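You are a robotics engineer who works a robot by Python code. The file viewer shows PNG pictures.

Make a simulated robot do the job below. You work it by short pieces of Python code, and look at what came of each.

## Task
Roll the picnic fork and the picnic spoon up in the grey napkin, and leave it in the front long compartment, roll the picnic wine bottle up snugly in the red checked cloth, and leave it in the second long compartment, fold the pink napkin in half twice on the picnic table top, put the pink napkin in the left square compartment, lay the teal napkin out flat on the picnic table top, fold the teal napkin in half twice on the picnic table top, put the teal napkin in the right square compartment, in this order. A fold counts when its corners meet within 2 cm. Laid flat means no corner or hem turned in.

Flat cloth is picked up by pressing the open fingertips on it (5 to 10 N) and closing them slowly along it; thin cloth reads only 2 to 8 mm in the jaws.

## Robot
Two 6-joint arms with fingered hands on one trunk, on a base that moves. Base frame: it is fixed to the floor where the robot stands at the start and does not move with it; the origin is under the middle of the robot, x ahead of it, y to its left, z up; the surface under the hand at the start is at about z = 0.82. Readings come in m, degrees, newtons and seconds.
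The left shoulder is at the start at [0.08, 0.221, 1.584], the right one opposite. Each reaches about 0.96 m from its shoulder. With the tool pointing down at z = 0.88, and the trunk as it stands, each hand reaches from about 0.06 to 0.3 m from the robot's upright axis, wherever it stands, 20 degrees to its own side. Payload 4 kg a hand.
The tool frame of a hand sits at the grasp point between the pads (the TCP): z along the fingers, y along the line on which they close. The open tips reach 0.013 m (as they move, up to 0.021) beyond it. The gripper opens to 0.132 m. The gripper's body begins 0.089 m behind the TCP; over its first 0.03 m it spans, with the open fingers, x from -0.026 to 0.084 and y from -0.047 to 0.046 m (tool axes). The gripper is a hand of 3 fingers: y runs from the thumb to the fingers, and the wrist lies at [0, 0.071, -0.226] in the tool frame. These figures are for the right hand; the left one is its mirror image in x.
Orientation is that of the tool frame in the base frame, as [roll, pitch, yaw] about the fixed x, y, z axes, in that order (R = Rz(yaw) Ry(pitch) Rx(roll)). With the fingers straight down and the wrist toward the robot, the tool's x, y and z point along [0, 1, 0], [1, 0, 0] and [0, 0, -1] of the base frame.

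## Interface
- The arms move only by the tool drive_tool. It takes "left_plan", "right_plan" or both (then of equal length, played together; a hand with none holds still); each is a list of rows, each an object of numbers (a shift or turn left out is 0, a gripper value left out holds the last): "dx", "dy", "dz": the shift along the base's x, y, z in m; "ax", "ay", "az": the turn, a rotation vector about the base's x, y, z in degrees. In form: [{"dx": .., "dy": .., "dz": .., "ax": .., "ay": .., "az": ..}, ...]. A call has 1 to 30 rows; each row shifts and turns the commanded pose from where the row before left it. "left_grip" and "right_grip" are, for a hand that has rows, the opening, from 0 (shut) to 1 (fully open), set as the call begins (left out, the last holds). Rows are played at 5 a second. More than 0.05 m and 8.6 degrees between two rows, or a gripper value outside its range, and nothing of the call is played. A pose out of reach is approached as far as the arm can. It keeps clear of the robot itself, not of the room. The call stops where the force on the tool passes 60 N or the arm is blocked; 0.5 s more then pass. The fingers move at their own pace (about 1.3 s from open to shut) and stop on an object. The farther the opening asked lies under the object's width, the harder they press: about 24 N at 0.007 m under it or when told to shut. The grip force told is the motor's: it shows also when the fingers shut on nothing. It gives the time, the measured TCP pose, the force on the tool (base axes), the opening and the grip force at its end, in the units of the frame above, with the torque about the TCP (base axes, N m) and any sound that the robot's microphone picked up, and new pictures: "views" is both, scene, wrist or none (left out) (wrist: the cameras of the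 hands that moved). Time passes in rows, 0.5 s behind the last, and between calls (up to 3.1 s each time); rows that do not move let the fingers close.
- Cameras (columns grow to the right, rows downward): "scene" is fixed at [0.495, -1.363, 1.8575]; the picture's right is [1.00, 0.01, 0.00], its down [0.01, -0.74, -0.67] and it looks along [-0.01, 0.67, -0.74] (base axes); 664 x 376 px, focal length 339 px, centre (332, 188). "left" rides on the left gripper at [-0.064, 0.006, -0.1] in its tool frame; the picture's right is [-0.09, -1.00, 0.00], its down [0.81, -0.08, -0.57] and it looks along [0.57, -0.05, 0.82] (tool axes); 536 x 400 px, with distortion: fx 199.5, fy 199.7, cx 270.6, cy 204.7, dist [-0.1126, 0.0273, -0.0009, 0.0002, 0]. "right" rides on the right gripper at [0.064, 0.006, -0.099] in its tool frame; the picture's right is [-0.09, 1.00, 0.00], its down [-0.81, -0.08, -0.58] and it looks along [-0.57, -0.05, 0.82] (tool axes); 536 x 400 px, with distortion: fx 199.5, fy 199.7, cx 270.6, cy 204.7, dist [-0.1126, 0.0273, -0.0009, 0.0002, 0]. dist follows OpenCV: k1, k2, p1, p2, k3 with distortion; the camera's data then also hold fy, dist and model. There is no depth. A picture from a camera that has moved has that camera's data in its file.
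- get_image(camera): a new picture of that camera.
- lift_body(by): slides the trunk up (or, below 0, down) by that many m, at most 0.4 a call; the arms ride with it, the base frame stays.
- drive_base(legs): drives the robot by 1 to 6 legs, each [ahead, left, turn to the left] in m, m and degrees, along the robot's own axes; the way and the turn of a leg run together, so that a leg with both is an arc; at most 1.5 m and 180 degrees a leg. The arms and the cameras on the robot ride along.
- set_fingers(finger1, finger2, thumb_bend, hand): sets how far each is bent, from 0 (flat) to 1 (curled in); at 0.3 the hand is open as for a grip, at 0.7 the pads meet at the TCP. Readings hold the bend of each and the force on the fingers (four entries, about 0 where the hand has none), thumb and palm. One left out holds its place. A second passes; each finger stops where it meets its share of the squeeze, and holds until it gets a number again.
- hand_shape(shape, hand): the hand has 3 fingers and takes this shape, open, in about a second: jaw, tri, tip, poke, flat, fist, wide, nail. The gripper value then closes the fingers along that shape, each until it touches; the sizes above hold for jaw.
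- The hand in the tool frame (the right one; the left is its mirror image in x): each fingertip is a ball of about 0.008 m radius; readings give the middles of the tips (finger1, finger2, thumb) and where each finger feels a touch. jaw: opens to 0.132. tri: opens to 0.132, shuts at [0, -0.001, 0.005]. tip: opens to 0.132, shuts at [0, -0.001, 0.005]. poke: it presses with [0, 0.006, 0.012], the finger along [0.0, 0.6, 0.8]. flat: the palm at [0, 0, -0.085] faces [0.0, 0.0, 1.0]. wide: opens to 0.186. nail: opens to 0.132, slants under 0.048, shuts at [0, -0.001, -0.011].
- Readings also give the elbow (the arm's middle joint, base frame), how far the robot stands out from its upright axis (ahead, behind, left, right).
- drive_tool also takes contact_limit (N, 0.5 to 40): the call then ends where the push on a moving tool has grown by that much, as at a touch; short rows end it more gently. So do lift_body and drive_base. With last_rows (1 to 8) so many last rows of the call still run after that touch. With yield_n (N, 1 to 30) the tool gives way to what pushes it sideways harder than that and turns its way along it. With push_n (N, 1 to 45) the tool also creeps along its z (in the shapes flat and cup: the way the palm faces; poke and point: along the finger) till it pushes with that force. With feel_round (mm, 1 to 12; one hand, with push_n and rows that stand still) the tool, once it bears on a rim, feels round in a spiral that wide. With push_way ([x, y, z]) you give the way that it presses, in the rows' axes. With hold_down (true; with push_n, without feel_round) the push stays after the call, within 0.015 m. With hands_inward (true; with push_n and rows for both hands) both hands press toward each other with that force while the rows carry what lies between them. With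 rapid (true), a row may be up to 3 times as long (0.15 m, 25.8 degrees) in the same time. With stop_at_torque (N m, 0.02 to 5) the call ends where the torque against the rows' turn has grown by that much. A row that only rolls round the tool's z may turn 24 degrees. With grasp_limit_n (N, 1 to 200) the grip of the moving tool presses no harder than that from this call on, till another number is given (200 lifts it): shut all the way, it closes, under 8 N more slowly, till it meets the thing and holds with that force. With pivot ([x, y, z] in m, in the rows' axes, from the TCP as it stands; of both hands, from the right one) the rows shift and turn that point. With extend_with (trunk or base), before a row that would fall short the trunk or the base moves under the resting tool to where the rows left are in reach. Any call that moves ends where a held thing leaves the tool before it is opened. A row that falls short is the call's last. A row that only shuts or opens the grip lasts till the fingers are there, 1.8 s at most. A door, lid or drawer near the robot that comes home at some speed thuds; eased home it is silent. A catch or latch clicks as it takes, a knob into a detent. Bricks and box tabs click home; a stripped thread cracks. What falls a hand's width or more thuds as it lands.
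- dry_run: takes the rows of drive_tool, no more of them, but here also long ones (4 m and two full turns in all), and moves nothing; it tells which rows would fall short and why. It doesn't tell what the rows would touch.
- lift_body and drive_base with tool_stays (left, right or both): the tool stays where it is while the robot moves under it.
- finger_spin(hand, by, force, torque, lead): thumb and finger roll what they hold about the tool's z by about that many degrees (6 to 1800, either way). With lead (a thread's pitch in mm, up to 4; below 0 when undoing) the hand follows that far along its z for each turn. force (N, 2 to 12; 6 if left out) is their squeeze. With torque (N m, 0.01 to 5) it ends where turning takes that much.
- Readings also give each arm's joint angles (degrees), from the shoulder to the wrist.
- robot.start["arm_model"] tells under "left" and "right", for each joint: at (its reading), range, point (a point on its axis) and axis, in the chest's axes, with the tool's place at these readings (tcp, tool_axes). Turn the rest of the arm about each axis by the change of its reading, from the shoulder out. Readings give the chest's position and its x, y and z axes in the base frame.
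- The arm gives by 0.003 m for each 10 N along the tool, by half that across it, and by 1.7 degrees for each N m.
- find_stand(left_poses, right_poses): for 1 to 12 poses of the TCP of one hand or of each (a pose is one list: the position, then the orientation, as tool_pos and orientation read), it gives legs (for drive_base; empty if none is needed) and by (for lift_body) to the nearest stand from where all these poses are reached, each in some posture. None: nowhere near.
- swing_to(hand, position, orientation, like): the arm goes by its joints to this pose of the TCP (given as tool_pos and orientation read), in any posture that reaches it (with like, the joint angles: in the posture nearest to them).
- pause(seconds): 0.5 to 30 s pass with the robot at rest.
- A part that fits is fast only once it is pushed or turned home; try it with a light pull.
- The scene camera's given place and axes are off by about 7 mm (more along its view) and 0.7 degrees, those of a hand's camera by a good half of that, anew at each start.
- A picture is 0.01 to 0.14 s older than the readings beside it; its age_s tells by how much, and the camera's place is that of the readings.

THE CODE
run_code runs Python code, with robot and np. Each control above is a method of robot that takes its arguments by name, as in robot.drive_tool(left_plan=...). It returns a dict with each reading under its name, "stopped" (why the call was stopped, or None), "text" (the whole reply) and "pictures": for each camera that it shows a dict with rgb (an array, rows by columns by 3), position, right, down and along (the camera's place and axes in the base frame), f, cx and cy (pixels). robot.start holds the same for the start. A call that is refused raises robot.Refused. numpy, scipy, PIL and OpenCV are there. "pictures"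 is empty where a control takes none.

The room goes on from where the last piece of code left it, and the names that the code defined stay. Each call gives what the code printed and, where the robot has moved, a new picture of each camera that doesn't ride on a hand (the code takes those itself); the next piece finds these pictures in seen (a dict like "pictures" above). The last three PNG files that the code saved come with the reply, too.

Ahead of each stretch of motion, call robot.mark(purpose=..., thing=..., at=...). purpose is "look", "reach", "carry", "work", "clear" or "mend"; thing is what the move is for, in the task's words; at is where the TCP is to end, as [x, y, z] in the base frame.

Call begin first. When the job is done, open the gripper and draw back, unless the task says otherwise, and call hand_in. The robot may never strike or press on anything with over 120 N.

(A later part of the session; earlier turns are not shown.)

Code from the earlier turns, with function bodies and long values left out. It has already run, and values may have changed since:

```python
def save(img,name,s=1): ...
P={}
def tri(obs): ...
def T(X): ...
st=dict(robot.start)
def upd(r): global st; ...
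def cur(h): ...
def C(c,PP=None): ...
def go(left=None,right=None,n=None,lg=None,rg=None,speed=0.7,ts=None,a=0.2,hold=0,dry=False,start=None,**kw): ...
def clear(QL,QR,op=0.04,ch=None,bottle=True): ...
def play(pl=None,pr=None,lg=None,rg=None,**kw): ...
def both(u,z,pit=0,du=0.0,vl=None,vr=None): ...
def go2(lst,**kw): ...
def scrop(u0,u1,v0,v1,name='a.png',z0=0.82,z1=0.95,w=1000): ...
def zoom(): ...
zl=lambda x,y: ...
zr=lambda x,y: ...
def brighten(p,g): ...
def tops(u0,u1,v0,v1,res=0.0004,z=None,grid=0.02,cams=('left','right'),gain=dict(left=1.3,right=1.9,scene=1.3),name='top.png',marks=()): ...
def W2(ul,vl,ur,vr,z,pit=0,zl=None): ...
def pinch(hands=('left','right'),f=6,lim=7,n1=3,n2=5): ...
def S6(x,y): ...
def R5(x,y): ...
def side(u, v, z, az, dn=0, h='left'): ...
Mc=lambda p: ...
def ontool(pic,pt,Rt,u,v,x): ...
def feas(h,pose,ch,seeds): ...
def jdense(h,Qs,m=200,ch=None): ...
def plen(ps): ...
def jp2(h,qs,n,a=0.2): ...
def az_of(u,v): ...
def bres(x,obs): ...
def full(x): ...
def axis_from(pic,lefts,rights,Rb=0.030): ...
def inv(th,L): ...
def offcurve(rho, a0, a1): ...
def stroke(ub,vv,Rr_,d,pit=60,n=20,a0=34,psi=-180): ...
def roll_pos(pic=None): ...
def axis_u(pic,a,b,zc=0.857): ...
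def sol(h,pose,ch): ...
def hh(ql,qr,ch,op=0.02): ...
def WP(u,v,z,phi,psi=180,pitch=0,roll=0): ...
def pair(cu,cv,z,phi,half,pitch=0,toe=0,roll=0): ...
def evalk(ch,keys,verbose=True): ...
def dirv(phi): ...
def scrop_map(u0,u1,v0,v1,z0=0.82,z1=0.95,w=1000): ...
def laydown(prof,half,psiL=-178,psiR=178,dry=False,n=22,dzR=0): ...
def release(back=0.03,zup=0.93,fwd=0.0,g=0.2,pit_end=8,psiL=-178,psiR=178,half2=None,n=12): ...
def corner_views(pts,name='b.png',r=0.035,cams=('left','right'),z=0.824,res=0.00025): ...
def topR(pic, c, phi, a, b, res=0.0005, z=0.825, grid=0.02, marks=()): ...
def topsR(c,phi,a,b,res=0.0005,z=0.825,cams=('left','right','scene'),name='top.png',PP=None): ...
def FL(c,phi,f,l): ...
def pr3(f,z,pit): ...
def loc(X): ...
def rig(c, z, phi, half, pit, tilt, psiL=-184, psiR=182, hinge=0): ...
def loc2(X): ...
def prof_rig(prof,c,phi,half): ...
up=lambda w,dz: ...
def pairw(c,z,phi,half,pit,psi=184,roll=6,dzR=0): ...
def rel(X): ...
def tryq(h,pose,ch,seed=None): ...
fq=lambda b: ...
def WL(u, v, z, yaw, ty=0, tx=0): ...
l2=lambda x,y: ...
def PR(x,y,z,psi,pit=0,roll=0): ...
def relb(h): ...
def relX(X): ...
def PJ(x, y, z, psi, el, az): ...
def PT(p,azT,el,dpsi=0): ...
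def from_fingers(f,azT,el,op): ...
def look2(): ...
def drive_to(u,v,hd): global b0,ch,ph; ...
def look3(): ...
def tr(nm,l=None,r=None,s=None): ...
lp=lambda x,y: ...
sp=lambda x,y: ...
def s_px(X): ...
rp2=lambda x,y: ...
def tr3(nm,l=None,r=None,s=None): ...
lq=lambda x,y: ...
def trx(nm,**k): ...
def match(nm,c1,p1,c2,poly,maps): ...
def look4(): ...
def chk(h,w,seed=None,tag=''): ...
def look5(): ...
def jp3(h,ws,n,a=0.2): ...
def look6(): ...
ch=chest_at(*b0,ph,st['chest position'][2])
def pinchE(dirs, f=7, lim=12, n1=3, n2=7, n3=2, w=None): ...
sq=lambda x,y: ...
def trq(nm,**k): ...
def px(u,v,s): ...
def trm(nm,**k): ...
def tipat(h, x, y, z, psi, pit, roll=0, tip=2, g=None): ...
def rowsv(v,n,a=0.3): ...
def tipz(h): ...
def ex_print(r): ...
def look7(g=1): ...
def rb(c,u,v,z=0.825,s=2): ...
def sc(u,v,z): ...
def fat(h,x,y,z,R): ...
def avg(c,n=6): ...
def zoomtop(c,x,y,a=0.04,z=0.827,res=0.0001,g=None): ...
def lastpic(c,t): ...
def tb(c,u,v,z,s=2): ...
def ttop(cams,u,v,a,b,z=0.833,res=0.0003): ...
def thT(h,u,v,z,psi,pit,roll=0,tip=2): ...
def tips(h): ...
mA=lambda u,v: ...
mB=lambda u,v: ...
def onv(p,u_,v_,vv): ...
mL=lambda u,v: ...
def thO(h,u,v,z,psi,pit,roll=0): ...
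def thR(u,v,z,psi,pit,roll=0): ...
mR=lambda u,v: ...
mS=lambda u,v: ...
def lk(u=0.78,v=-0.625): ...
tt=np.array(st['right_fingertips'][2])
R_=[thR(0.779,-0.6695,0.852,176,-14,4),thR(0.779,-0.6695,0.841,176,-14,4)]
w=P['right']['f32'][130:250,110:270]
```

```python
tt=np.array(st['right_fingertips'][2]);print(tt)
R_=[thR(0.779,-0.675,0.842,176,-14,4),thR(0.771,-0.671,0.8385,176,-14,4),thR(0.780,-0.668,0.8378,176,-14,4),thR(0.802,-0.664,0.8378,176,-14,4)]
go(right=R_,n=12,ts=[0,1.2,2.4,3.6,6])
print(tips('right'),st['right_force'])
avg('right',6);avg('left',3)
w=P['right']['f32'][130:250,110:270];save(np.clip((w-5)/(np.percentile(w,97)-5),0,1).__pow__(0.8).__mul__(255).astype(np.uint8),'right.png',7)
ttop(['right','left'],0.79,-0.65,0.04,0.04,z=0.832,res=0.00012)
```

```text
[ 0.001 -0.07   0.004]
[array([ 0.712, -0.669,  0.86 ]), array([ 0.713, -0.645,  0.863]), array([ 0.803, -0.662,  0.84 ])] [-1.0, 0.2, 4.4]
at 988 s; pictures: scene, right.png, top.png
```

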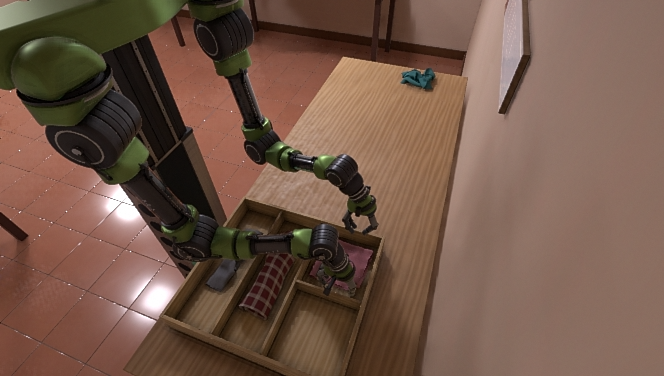

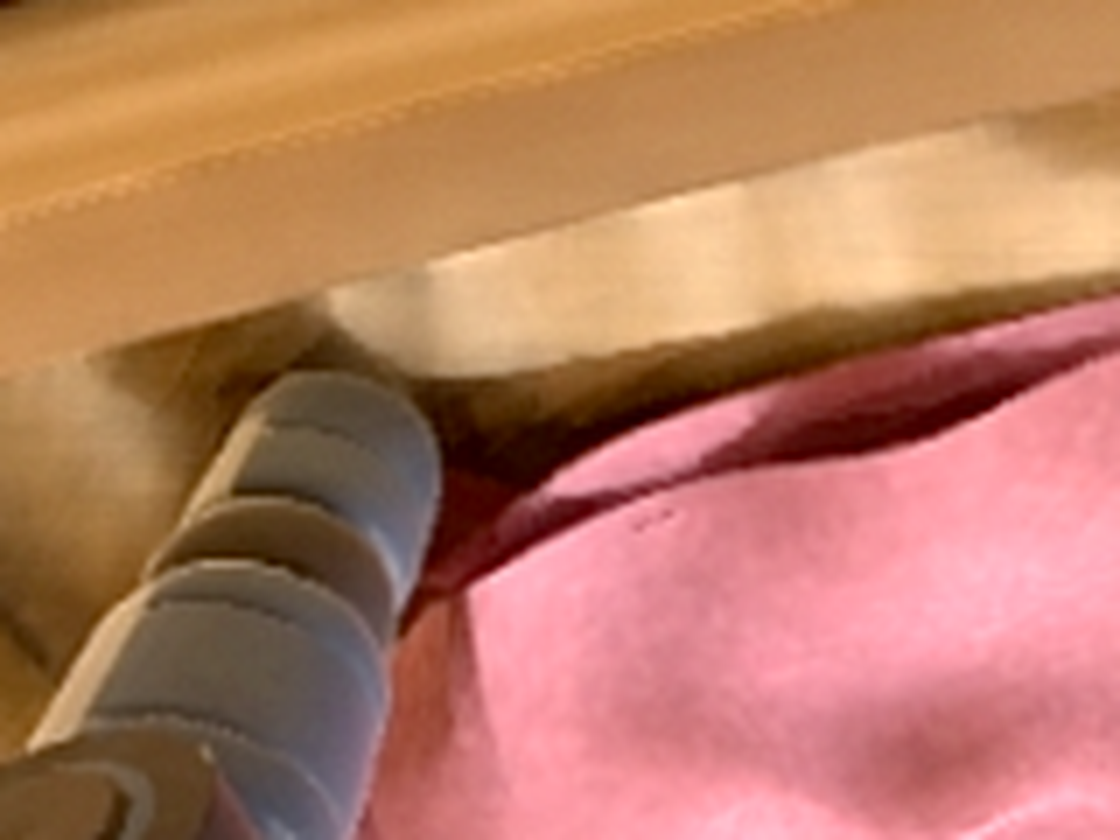

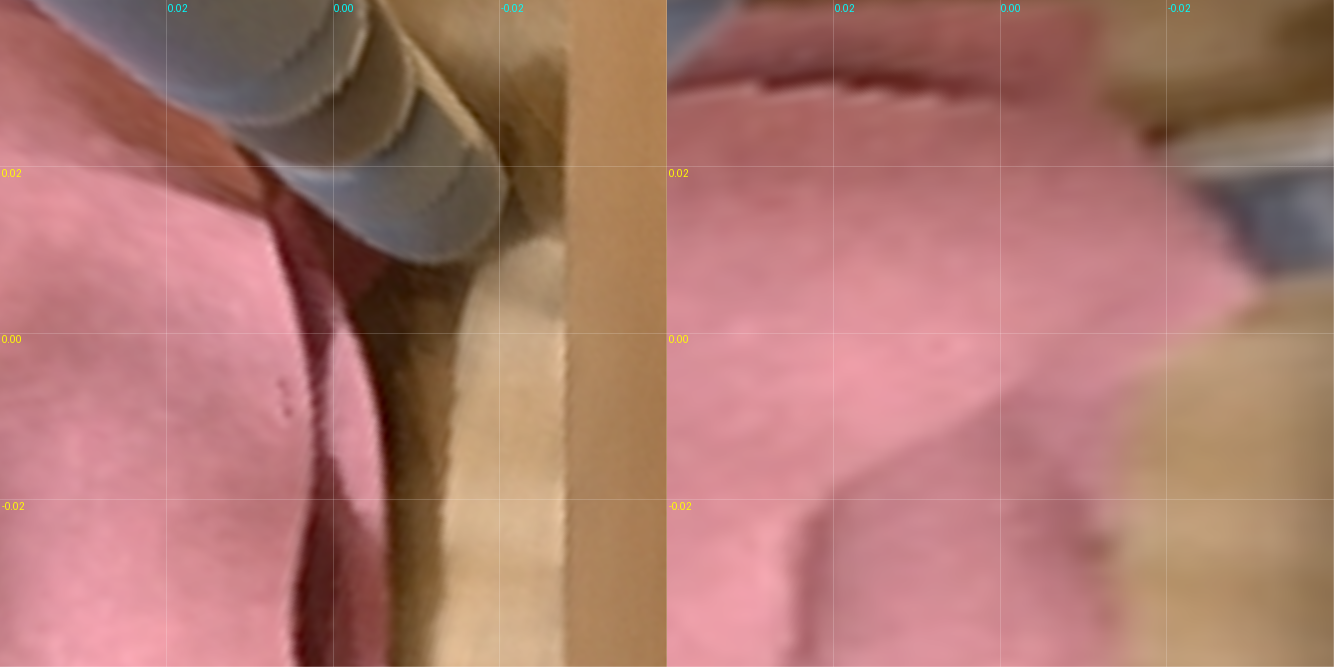

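```python
R_=[thR(0.806,-0.665,0.855,176,-14,4),thR(0.822,-0.645,0.905,178,-8,3)]
try:go(right=R_,n=6)
except RuntimeError as e:print(e)
print(tips('right'))
avg('right',8);avg('left',4);avg('scene',4)
w=P['right']['f32'][90:250,110:330];save(np.clip((w-5)/(np.percentile(w,97)-5),0,1).__pow__(0.8).__mul__(255).astype(np.uint8),'right.png',5)
ttop(['right','left'],0.79,-0.64,0.05,0.05,z=0.832,res=0.00015)
w=P['scene']['f32'][265:300,325:370];save(np.clip((w-5)/(np.percentile(w,97)-5),0,1).__pow__(0.9).__mul__(255).astype(np.uint8),'a.png',20)
```

```text
[array([ 0.73 , -0.654,  0.913]), array([ 0.731, -0.63 ,  0.916]), array([ 0.824, -0.645,  0.902])]
at 989 s; pictures: scene, right.png, top.png, a.png
```

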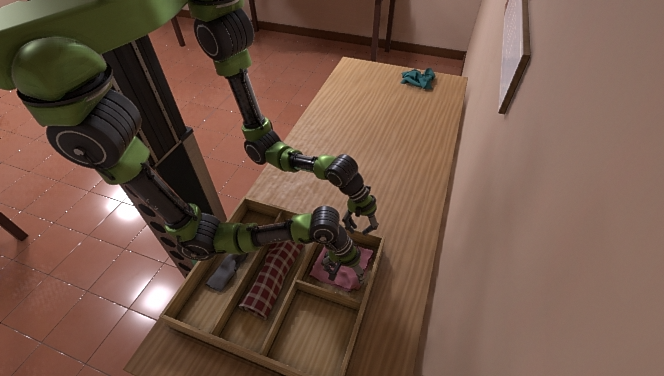

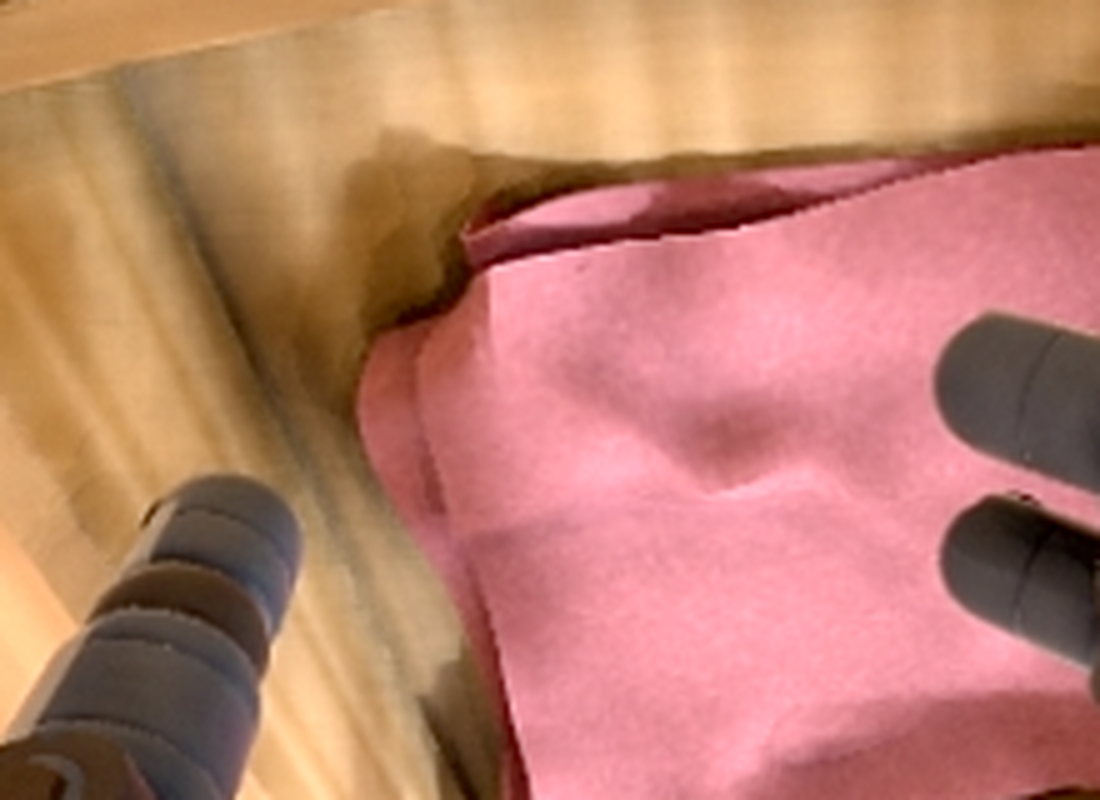

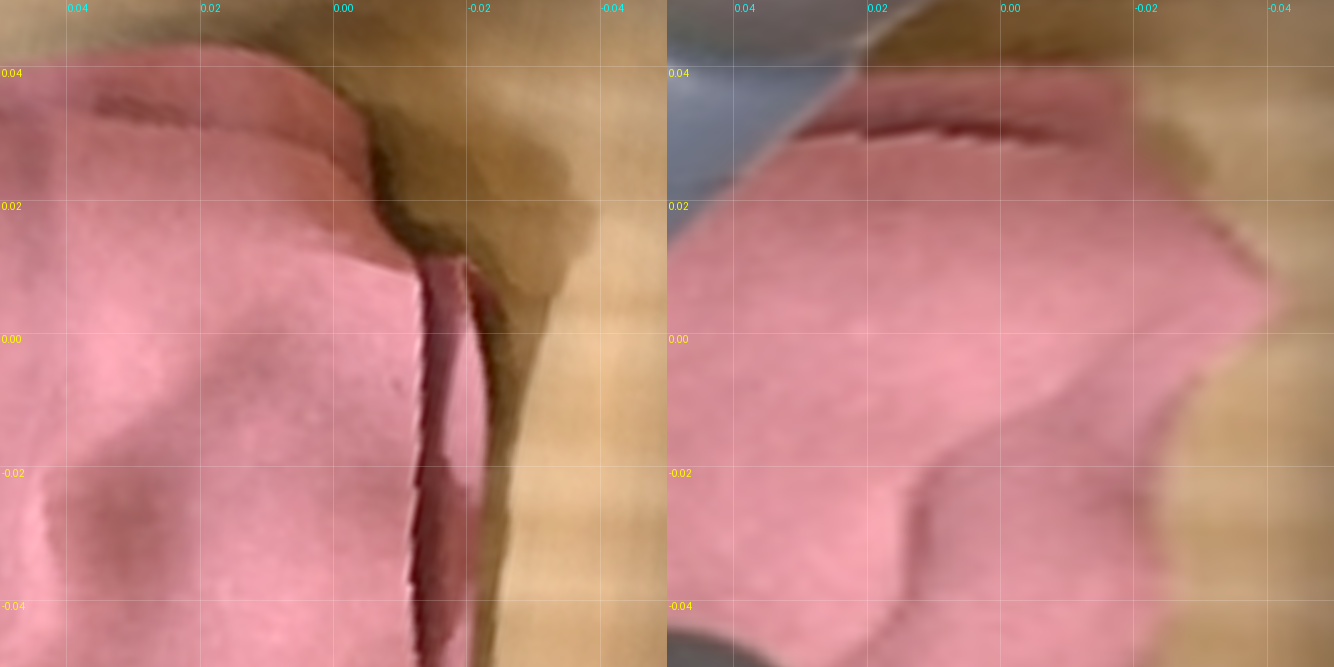

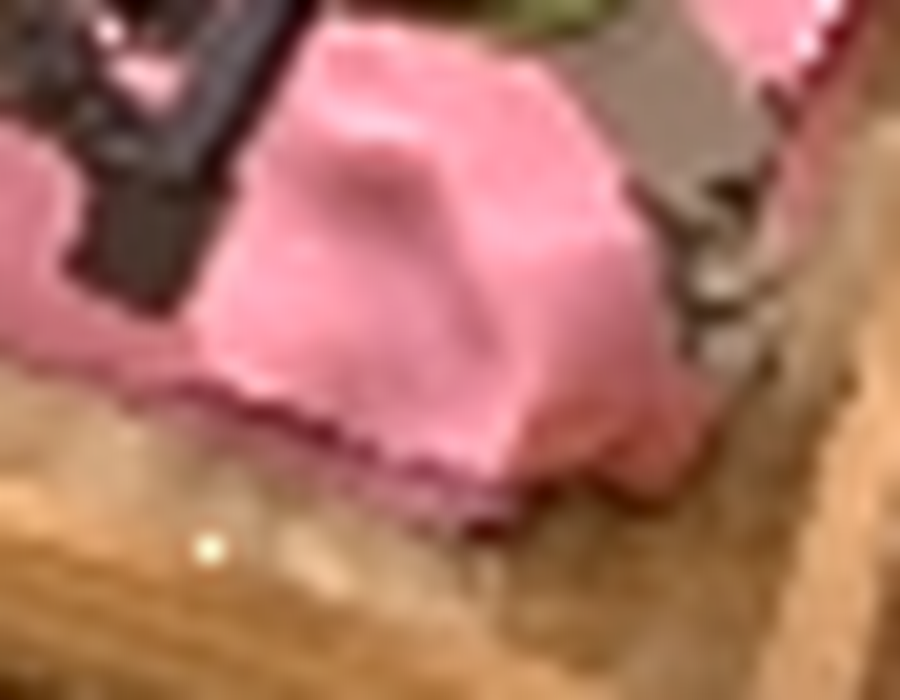

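```python
R_=[thR(0.785,-0.672,0.862,178,-12,-3),thR(0.780,-0.672,0.8395,178,-13,-5)]
print(evalk(ch,[(cur('left'),R_[-1])]))
go(right=R_,n=7)
print(tips('right'),st['right_force'])
avg('right',8)
w=P['right']['f32'][130:250,110:270];save(np.clip((w-5)/(np.percentile(w,97)-5),0,1).__pow__(0.6).__mul__(255).astype(np.uint8),'right.png',7)
ttop(['right'],0.79,-0.65,0.04,0.04,z=0.832,res=0.0001)
```

```text
[-17, 5, 104, -5, -69, -164] [-20, 5, 94, -15, -75, -159] hh 0.074
True
[array([ 0.689, -0.678,  0.861]), array([ 0.689, -0.654,  0.86 ]), array([ 0.781, -0.671,  0.841])] [0.3, 0.5, 0.2]
at 991 s; pictures: scene, right.png, top.png
```

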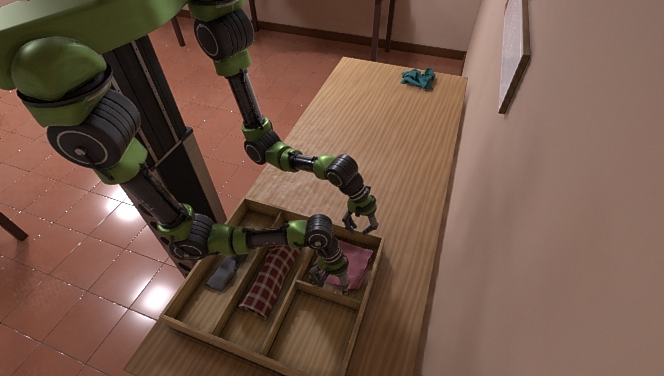

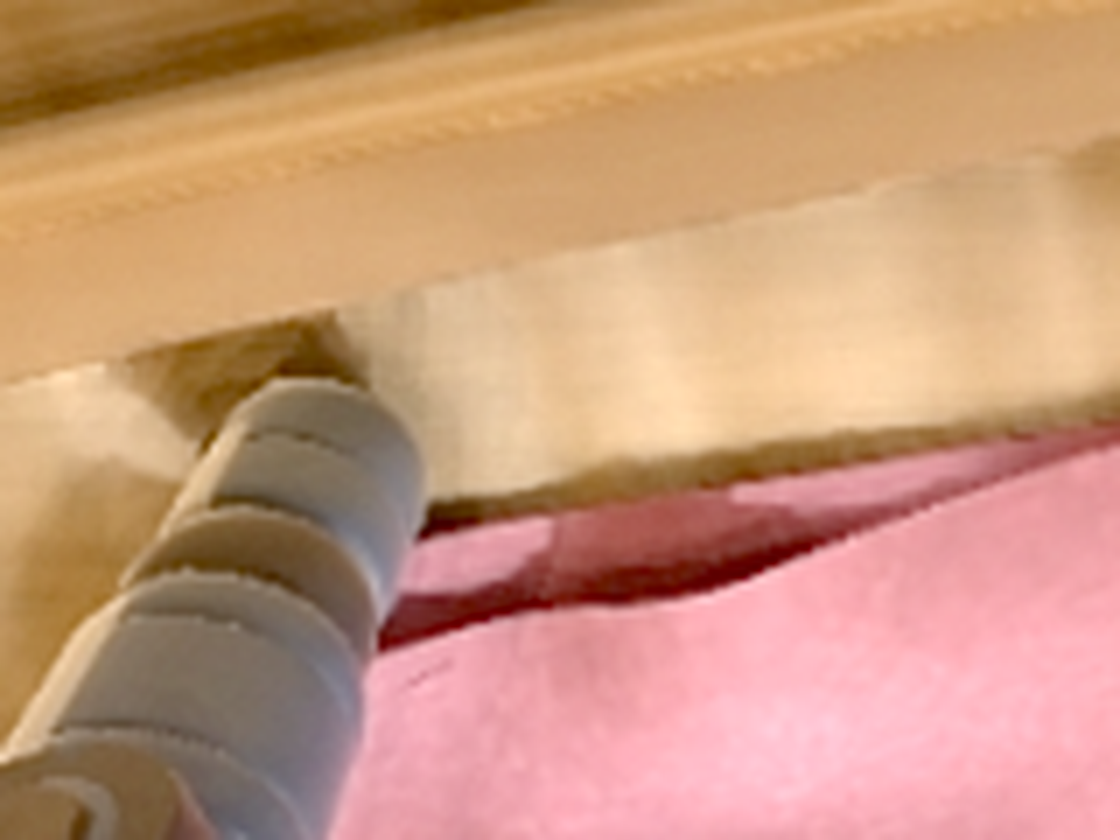

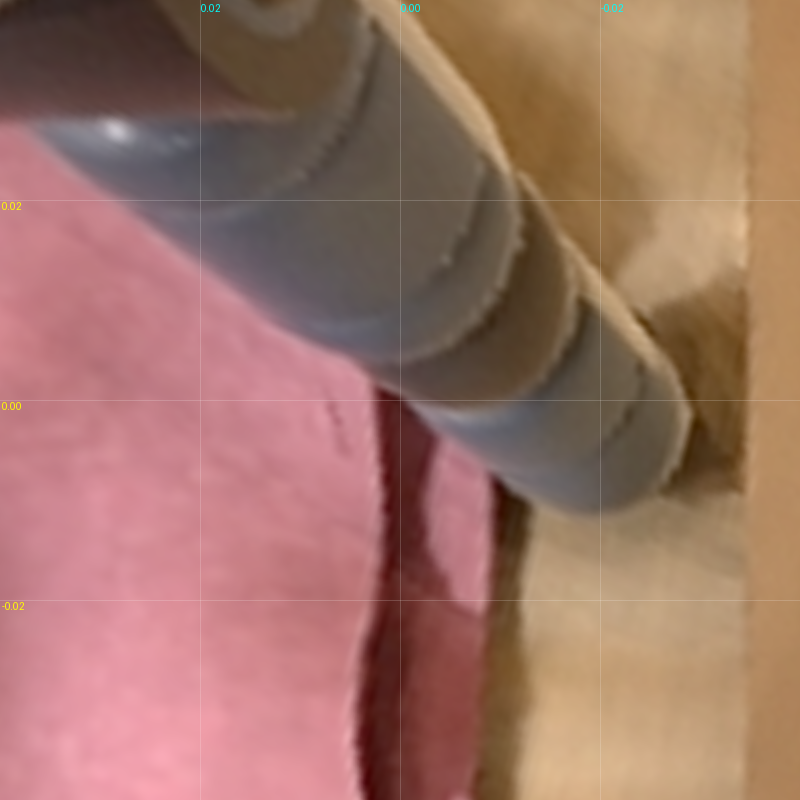

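```python
R_=[thR(0.784,-0.667,0.8385,178,-13,-5),thR(0.791,-0.6605,0.8378,178,-13,-5),thR(0.817,-0.658,0.838,178,-13,-5)]
go(right=R_,n=11,ts=[0,1,2.2,5.5])
print(tips('right'),st['right_force'])
avg('right',6);avg('left',3)
w=P['right']['f32'][130:250,110:270];save(np.clip((w-5)/(np.percentile(w,97)-5),0,1).__pow__(0.7).__mul__(255).astype(np.uint8),'right.png',7)
ttop(['right','left'],0.79,-0.65,0.04,0.04,z=0.832,res=0.00012)
```

```text
[array([ 0.725, -0.663,  0.857]), array([ 0.726, -0.639,  0.856]), array([ 0.816, -0.656,  0.838])] [-1.7, 0.9, 5.1]
at 994 s; pictures: scene, right.png, top.png
```

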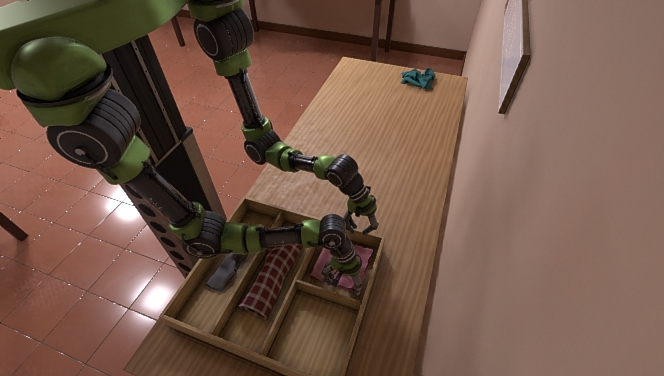

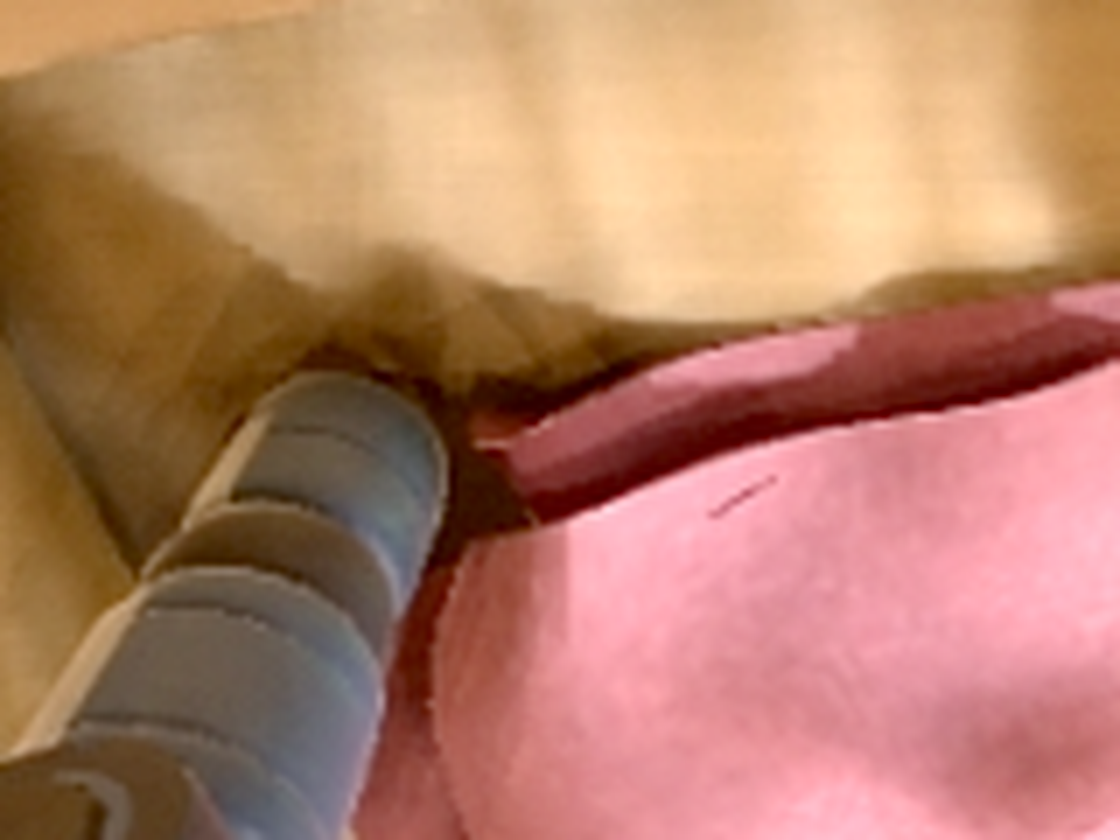

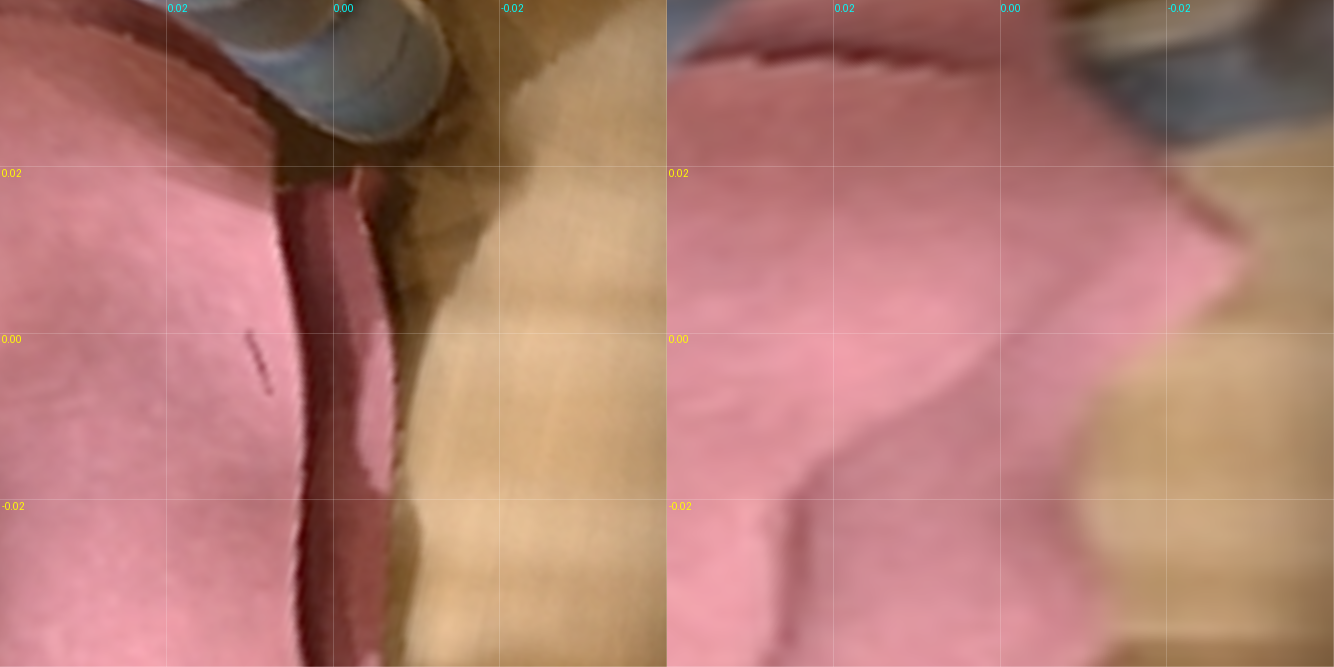

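```python
PA=dict(P)
R_=[thR(0.819,-0.664,0.855,178,-12,-3),thR(0.845,-0.665,0.915,178,0,3)]
R_=[thR(0.818,-0.665,0.856,178,-12,-3),thR(0.824,-0.668,0.905,178,-8,0),thR(0.875,-0.655,0.925,180,-8,0)]
try:go(right=R_,n=8)
except RuntimeError as e:print(e)
print(tips('right'),T(C('right')['position']))
avg('right',10);avg('left',4);avg('scene',6)
w=P['right']['f32'][110:230,190:340];save(np.clip((w-5)/(np.percentile(w,97)-5),0,1).__pow__(0.7).__mul__(255).astype(np.uint8),'right.png',7)
ttop(['right','left'],0.79,-0.64,0.05,0.05,z=0.832,res=0.00015)
w=P['scene']['f32'][265:300,325:370];save(np.clip((w-5)/(np.percentile(w,97)-5),0,1).__pow__(0.9).__mul__(255).astype(np.uint8),'a.png',20)
print(T(C('right')['position']))
```

```text
[array([ 0.785, -0.668,  0.936]), array([ 0.784, -0.644,  0.938]), array([ 0.878, -0.658,  0.924])] [ 0.763 -0.704  0.963]
[ 0.815 -0.719  1.04 ]
at 996 s; pictures: scene, right.png, top.png, a.png
```

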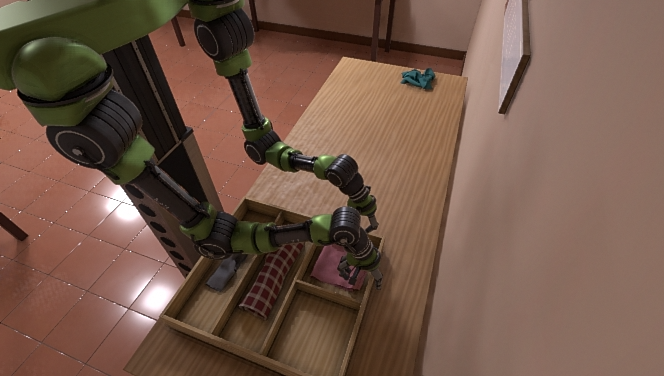

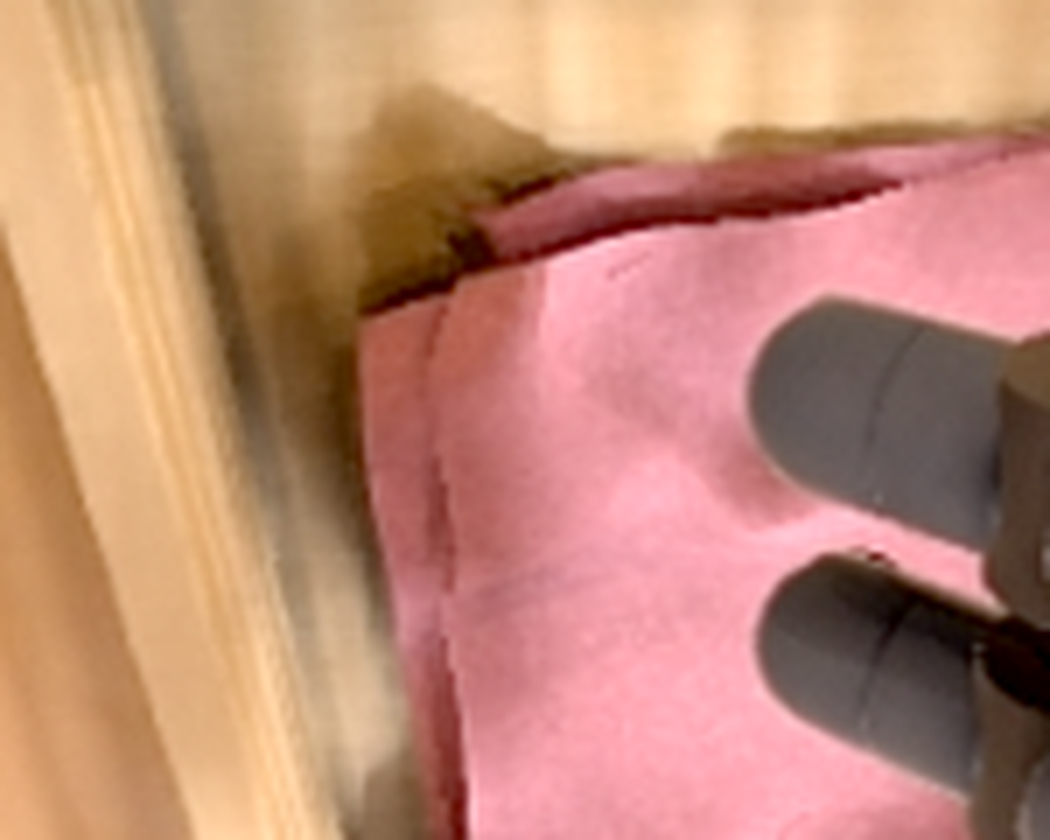

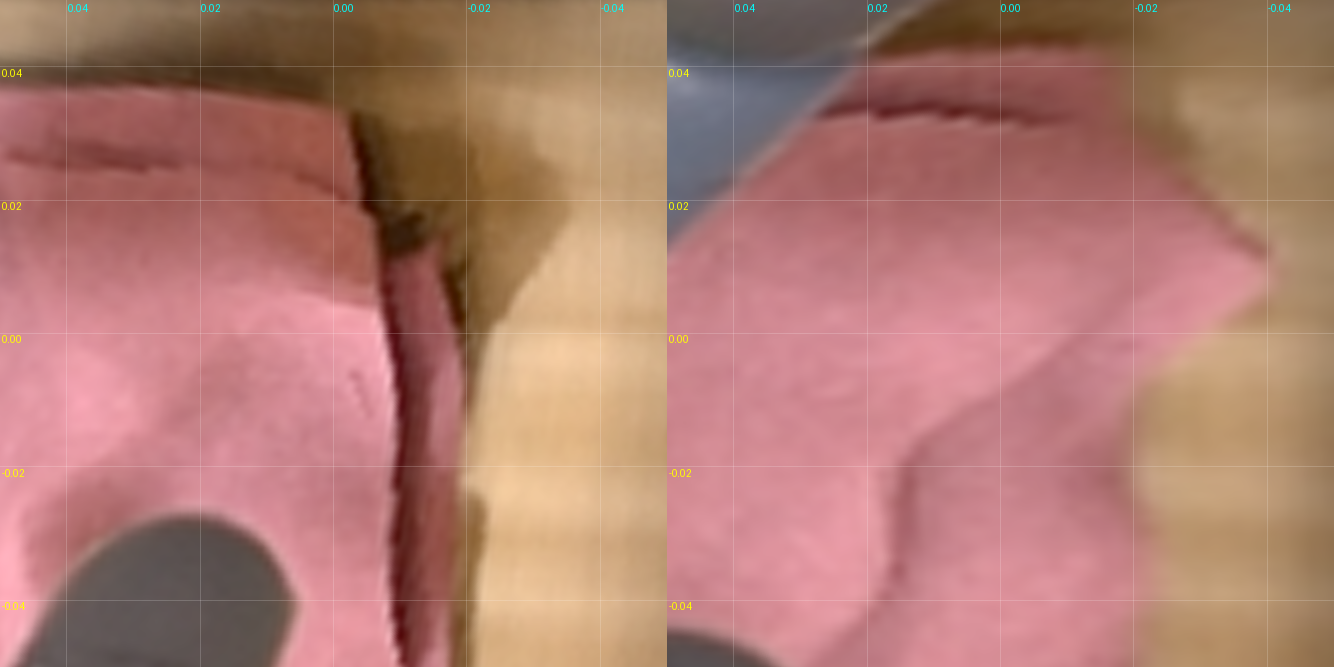

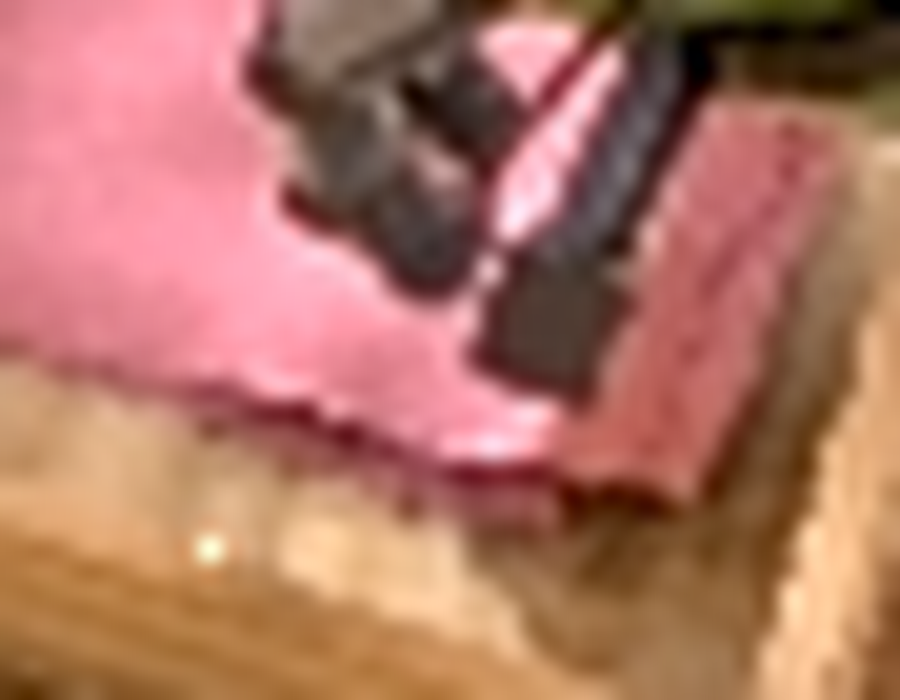

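```python
save(np.clip((P['left']['f32'][110:330,150:480]/255.)**0.7*440,0,255).astype(np.uint8),'left.png',3.4)
save(np.clip((P['right']['f32'][100:300,170:440]/255.)**0.7*560,0,255).astype(np.uint8),'right.png',4)
save(np.clip(P['scene']['f32'][235:300,300:380]*2.4,0,255).astype(np.uint8),'a.png',12)
```

```text
at 996 s; pictures: left.png, right.png, a.png
```

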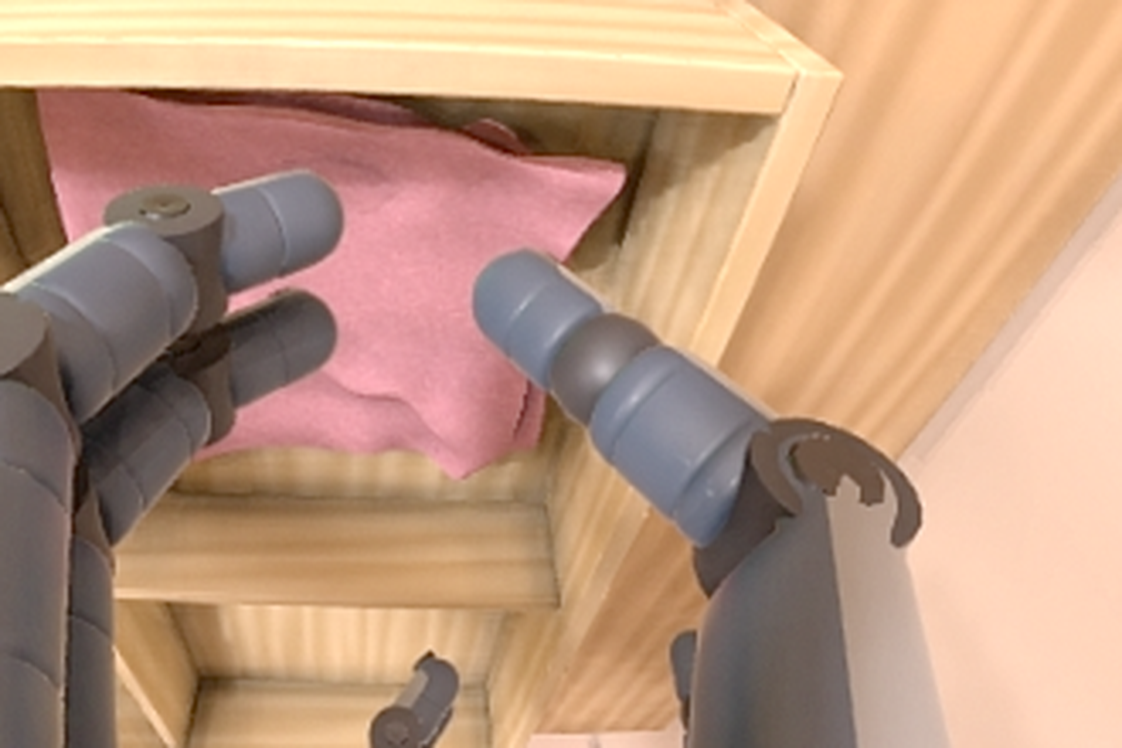

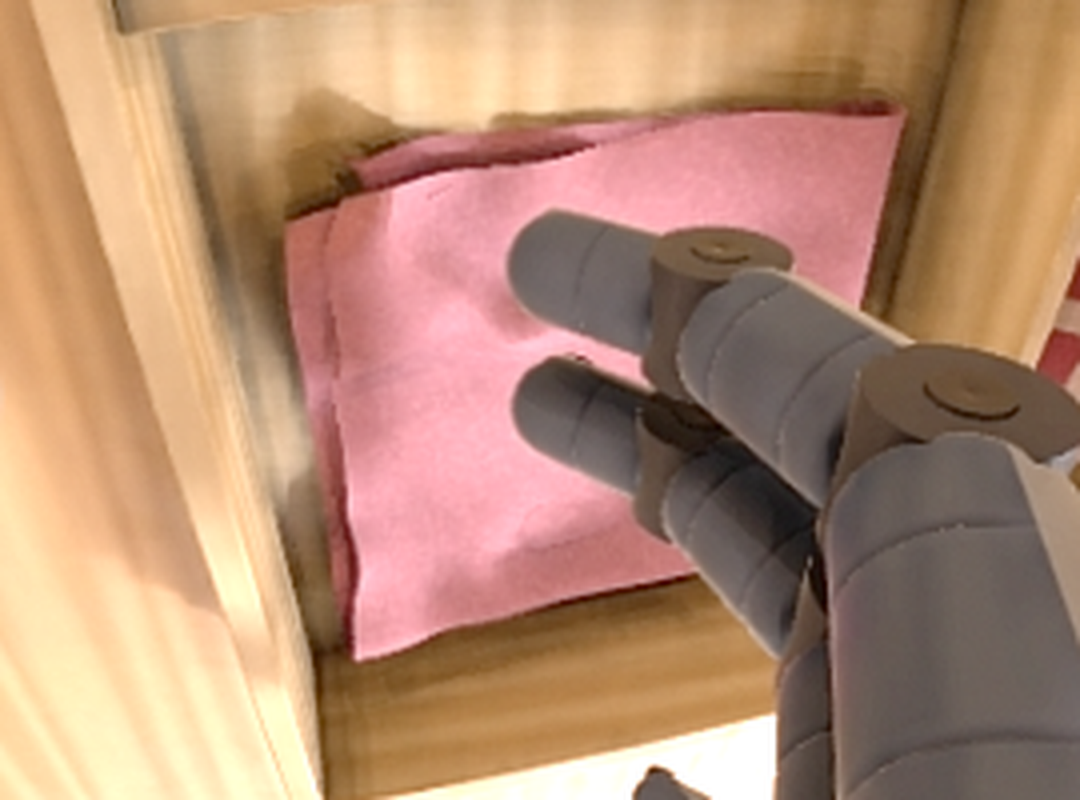

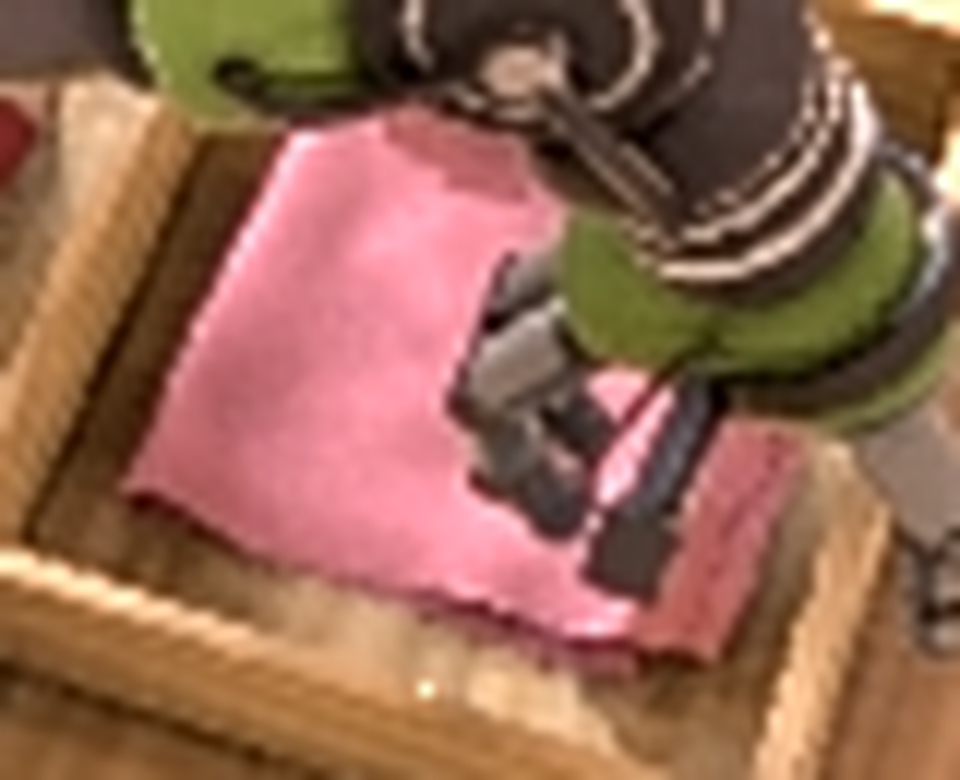

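```python
M={'left':lambda u,v:(150+(u+.5)/3.4-.5,110+(v+.5)/3.4-.5),'right':lambda u,v:(170+(u+.5)/4-.5,100+(v+.5)/4-.5),'scene':lambda u,v:(300+(u+.5)/12-.5,235+(v+.5)/12-.5)}
def trT(n_,**k):
    X,e=tri([(C(c),*M[c](*q)) for c,q in k.items()]);print(n_,T(X).round(4),np.round(e,4));return T(X)
trT('tongue',left=(626,170),right=(355,660));trT('dome',left=(463,478),right=(392,188));trT('S2',left=(537,446),right=(285,222));trT('A4',left=(508,455),right=(340,200))
trT('S2 sc',scene=(708,663),right=(285,222));trT('Kb sc',scene=(635,675),right=(349,160));trT('crease R',scene=(122,495),right=(905,107))
```

```text
tongue [ 0.828 -0.5    0.865] [0. 0.]
dome [ 0.797 -0.653  0.852] [0.002 0.002]
S2 [ 0.827 -0.645  0.841] [0.004 0.004]
A4 [ 0.813 -0.649  0.843] [0.005 0.005]
S2 sc [ 0.822 -0.648  0.844] [0.002 0.002]
Kb sc [ 0.804 -0.661  0.848] [0.001 0.001]
crease R [ 0.658 -0.659  0.851] [0.001 0.001]
at 996 s; pictures: none, as the robot has not moved
```

```python
l=WP(0.755,-0.525,0.915,0,-184,0,-2)
print(evalk(ch,[(l,cur('right'))]))
robot.mark(purpose='mend',thing='pink napkin',at=l[0].tolist())
go(left=[l],n=4,lg=0.55)
avg('left',8);avg('right',4)
w=P['left']['f32'][60:260,150:430];save(np.clip((w-5)/(np.percentile(w,95)-5),0,1).__pow__(0.8).__mul__(255).astype(np.uint8),'left.png',4.2)
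ttop(['left','right'],0.745,-0.55,0.11,0.09,z=0.838,res=0.00026)
```

```text
[-24, 5, 101, -12, -68, -158] [-16, 17, 91, -8, -78, -165] hh 0.057
True
at 998 s; pictures: scene, left.png, top.png
```

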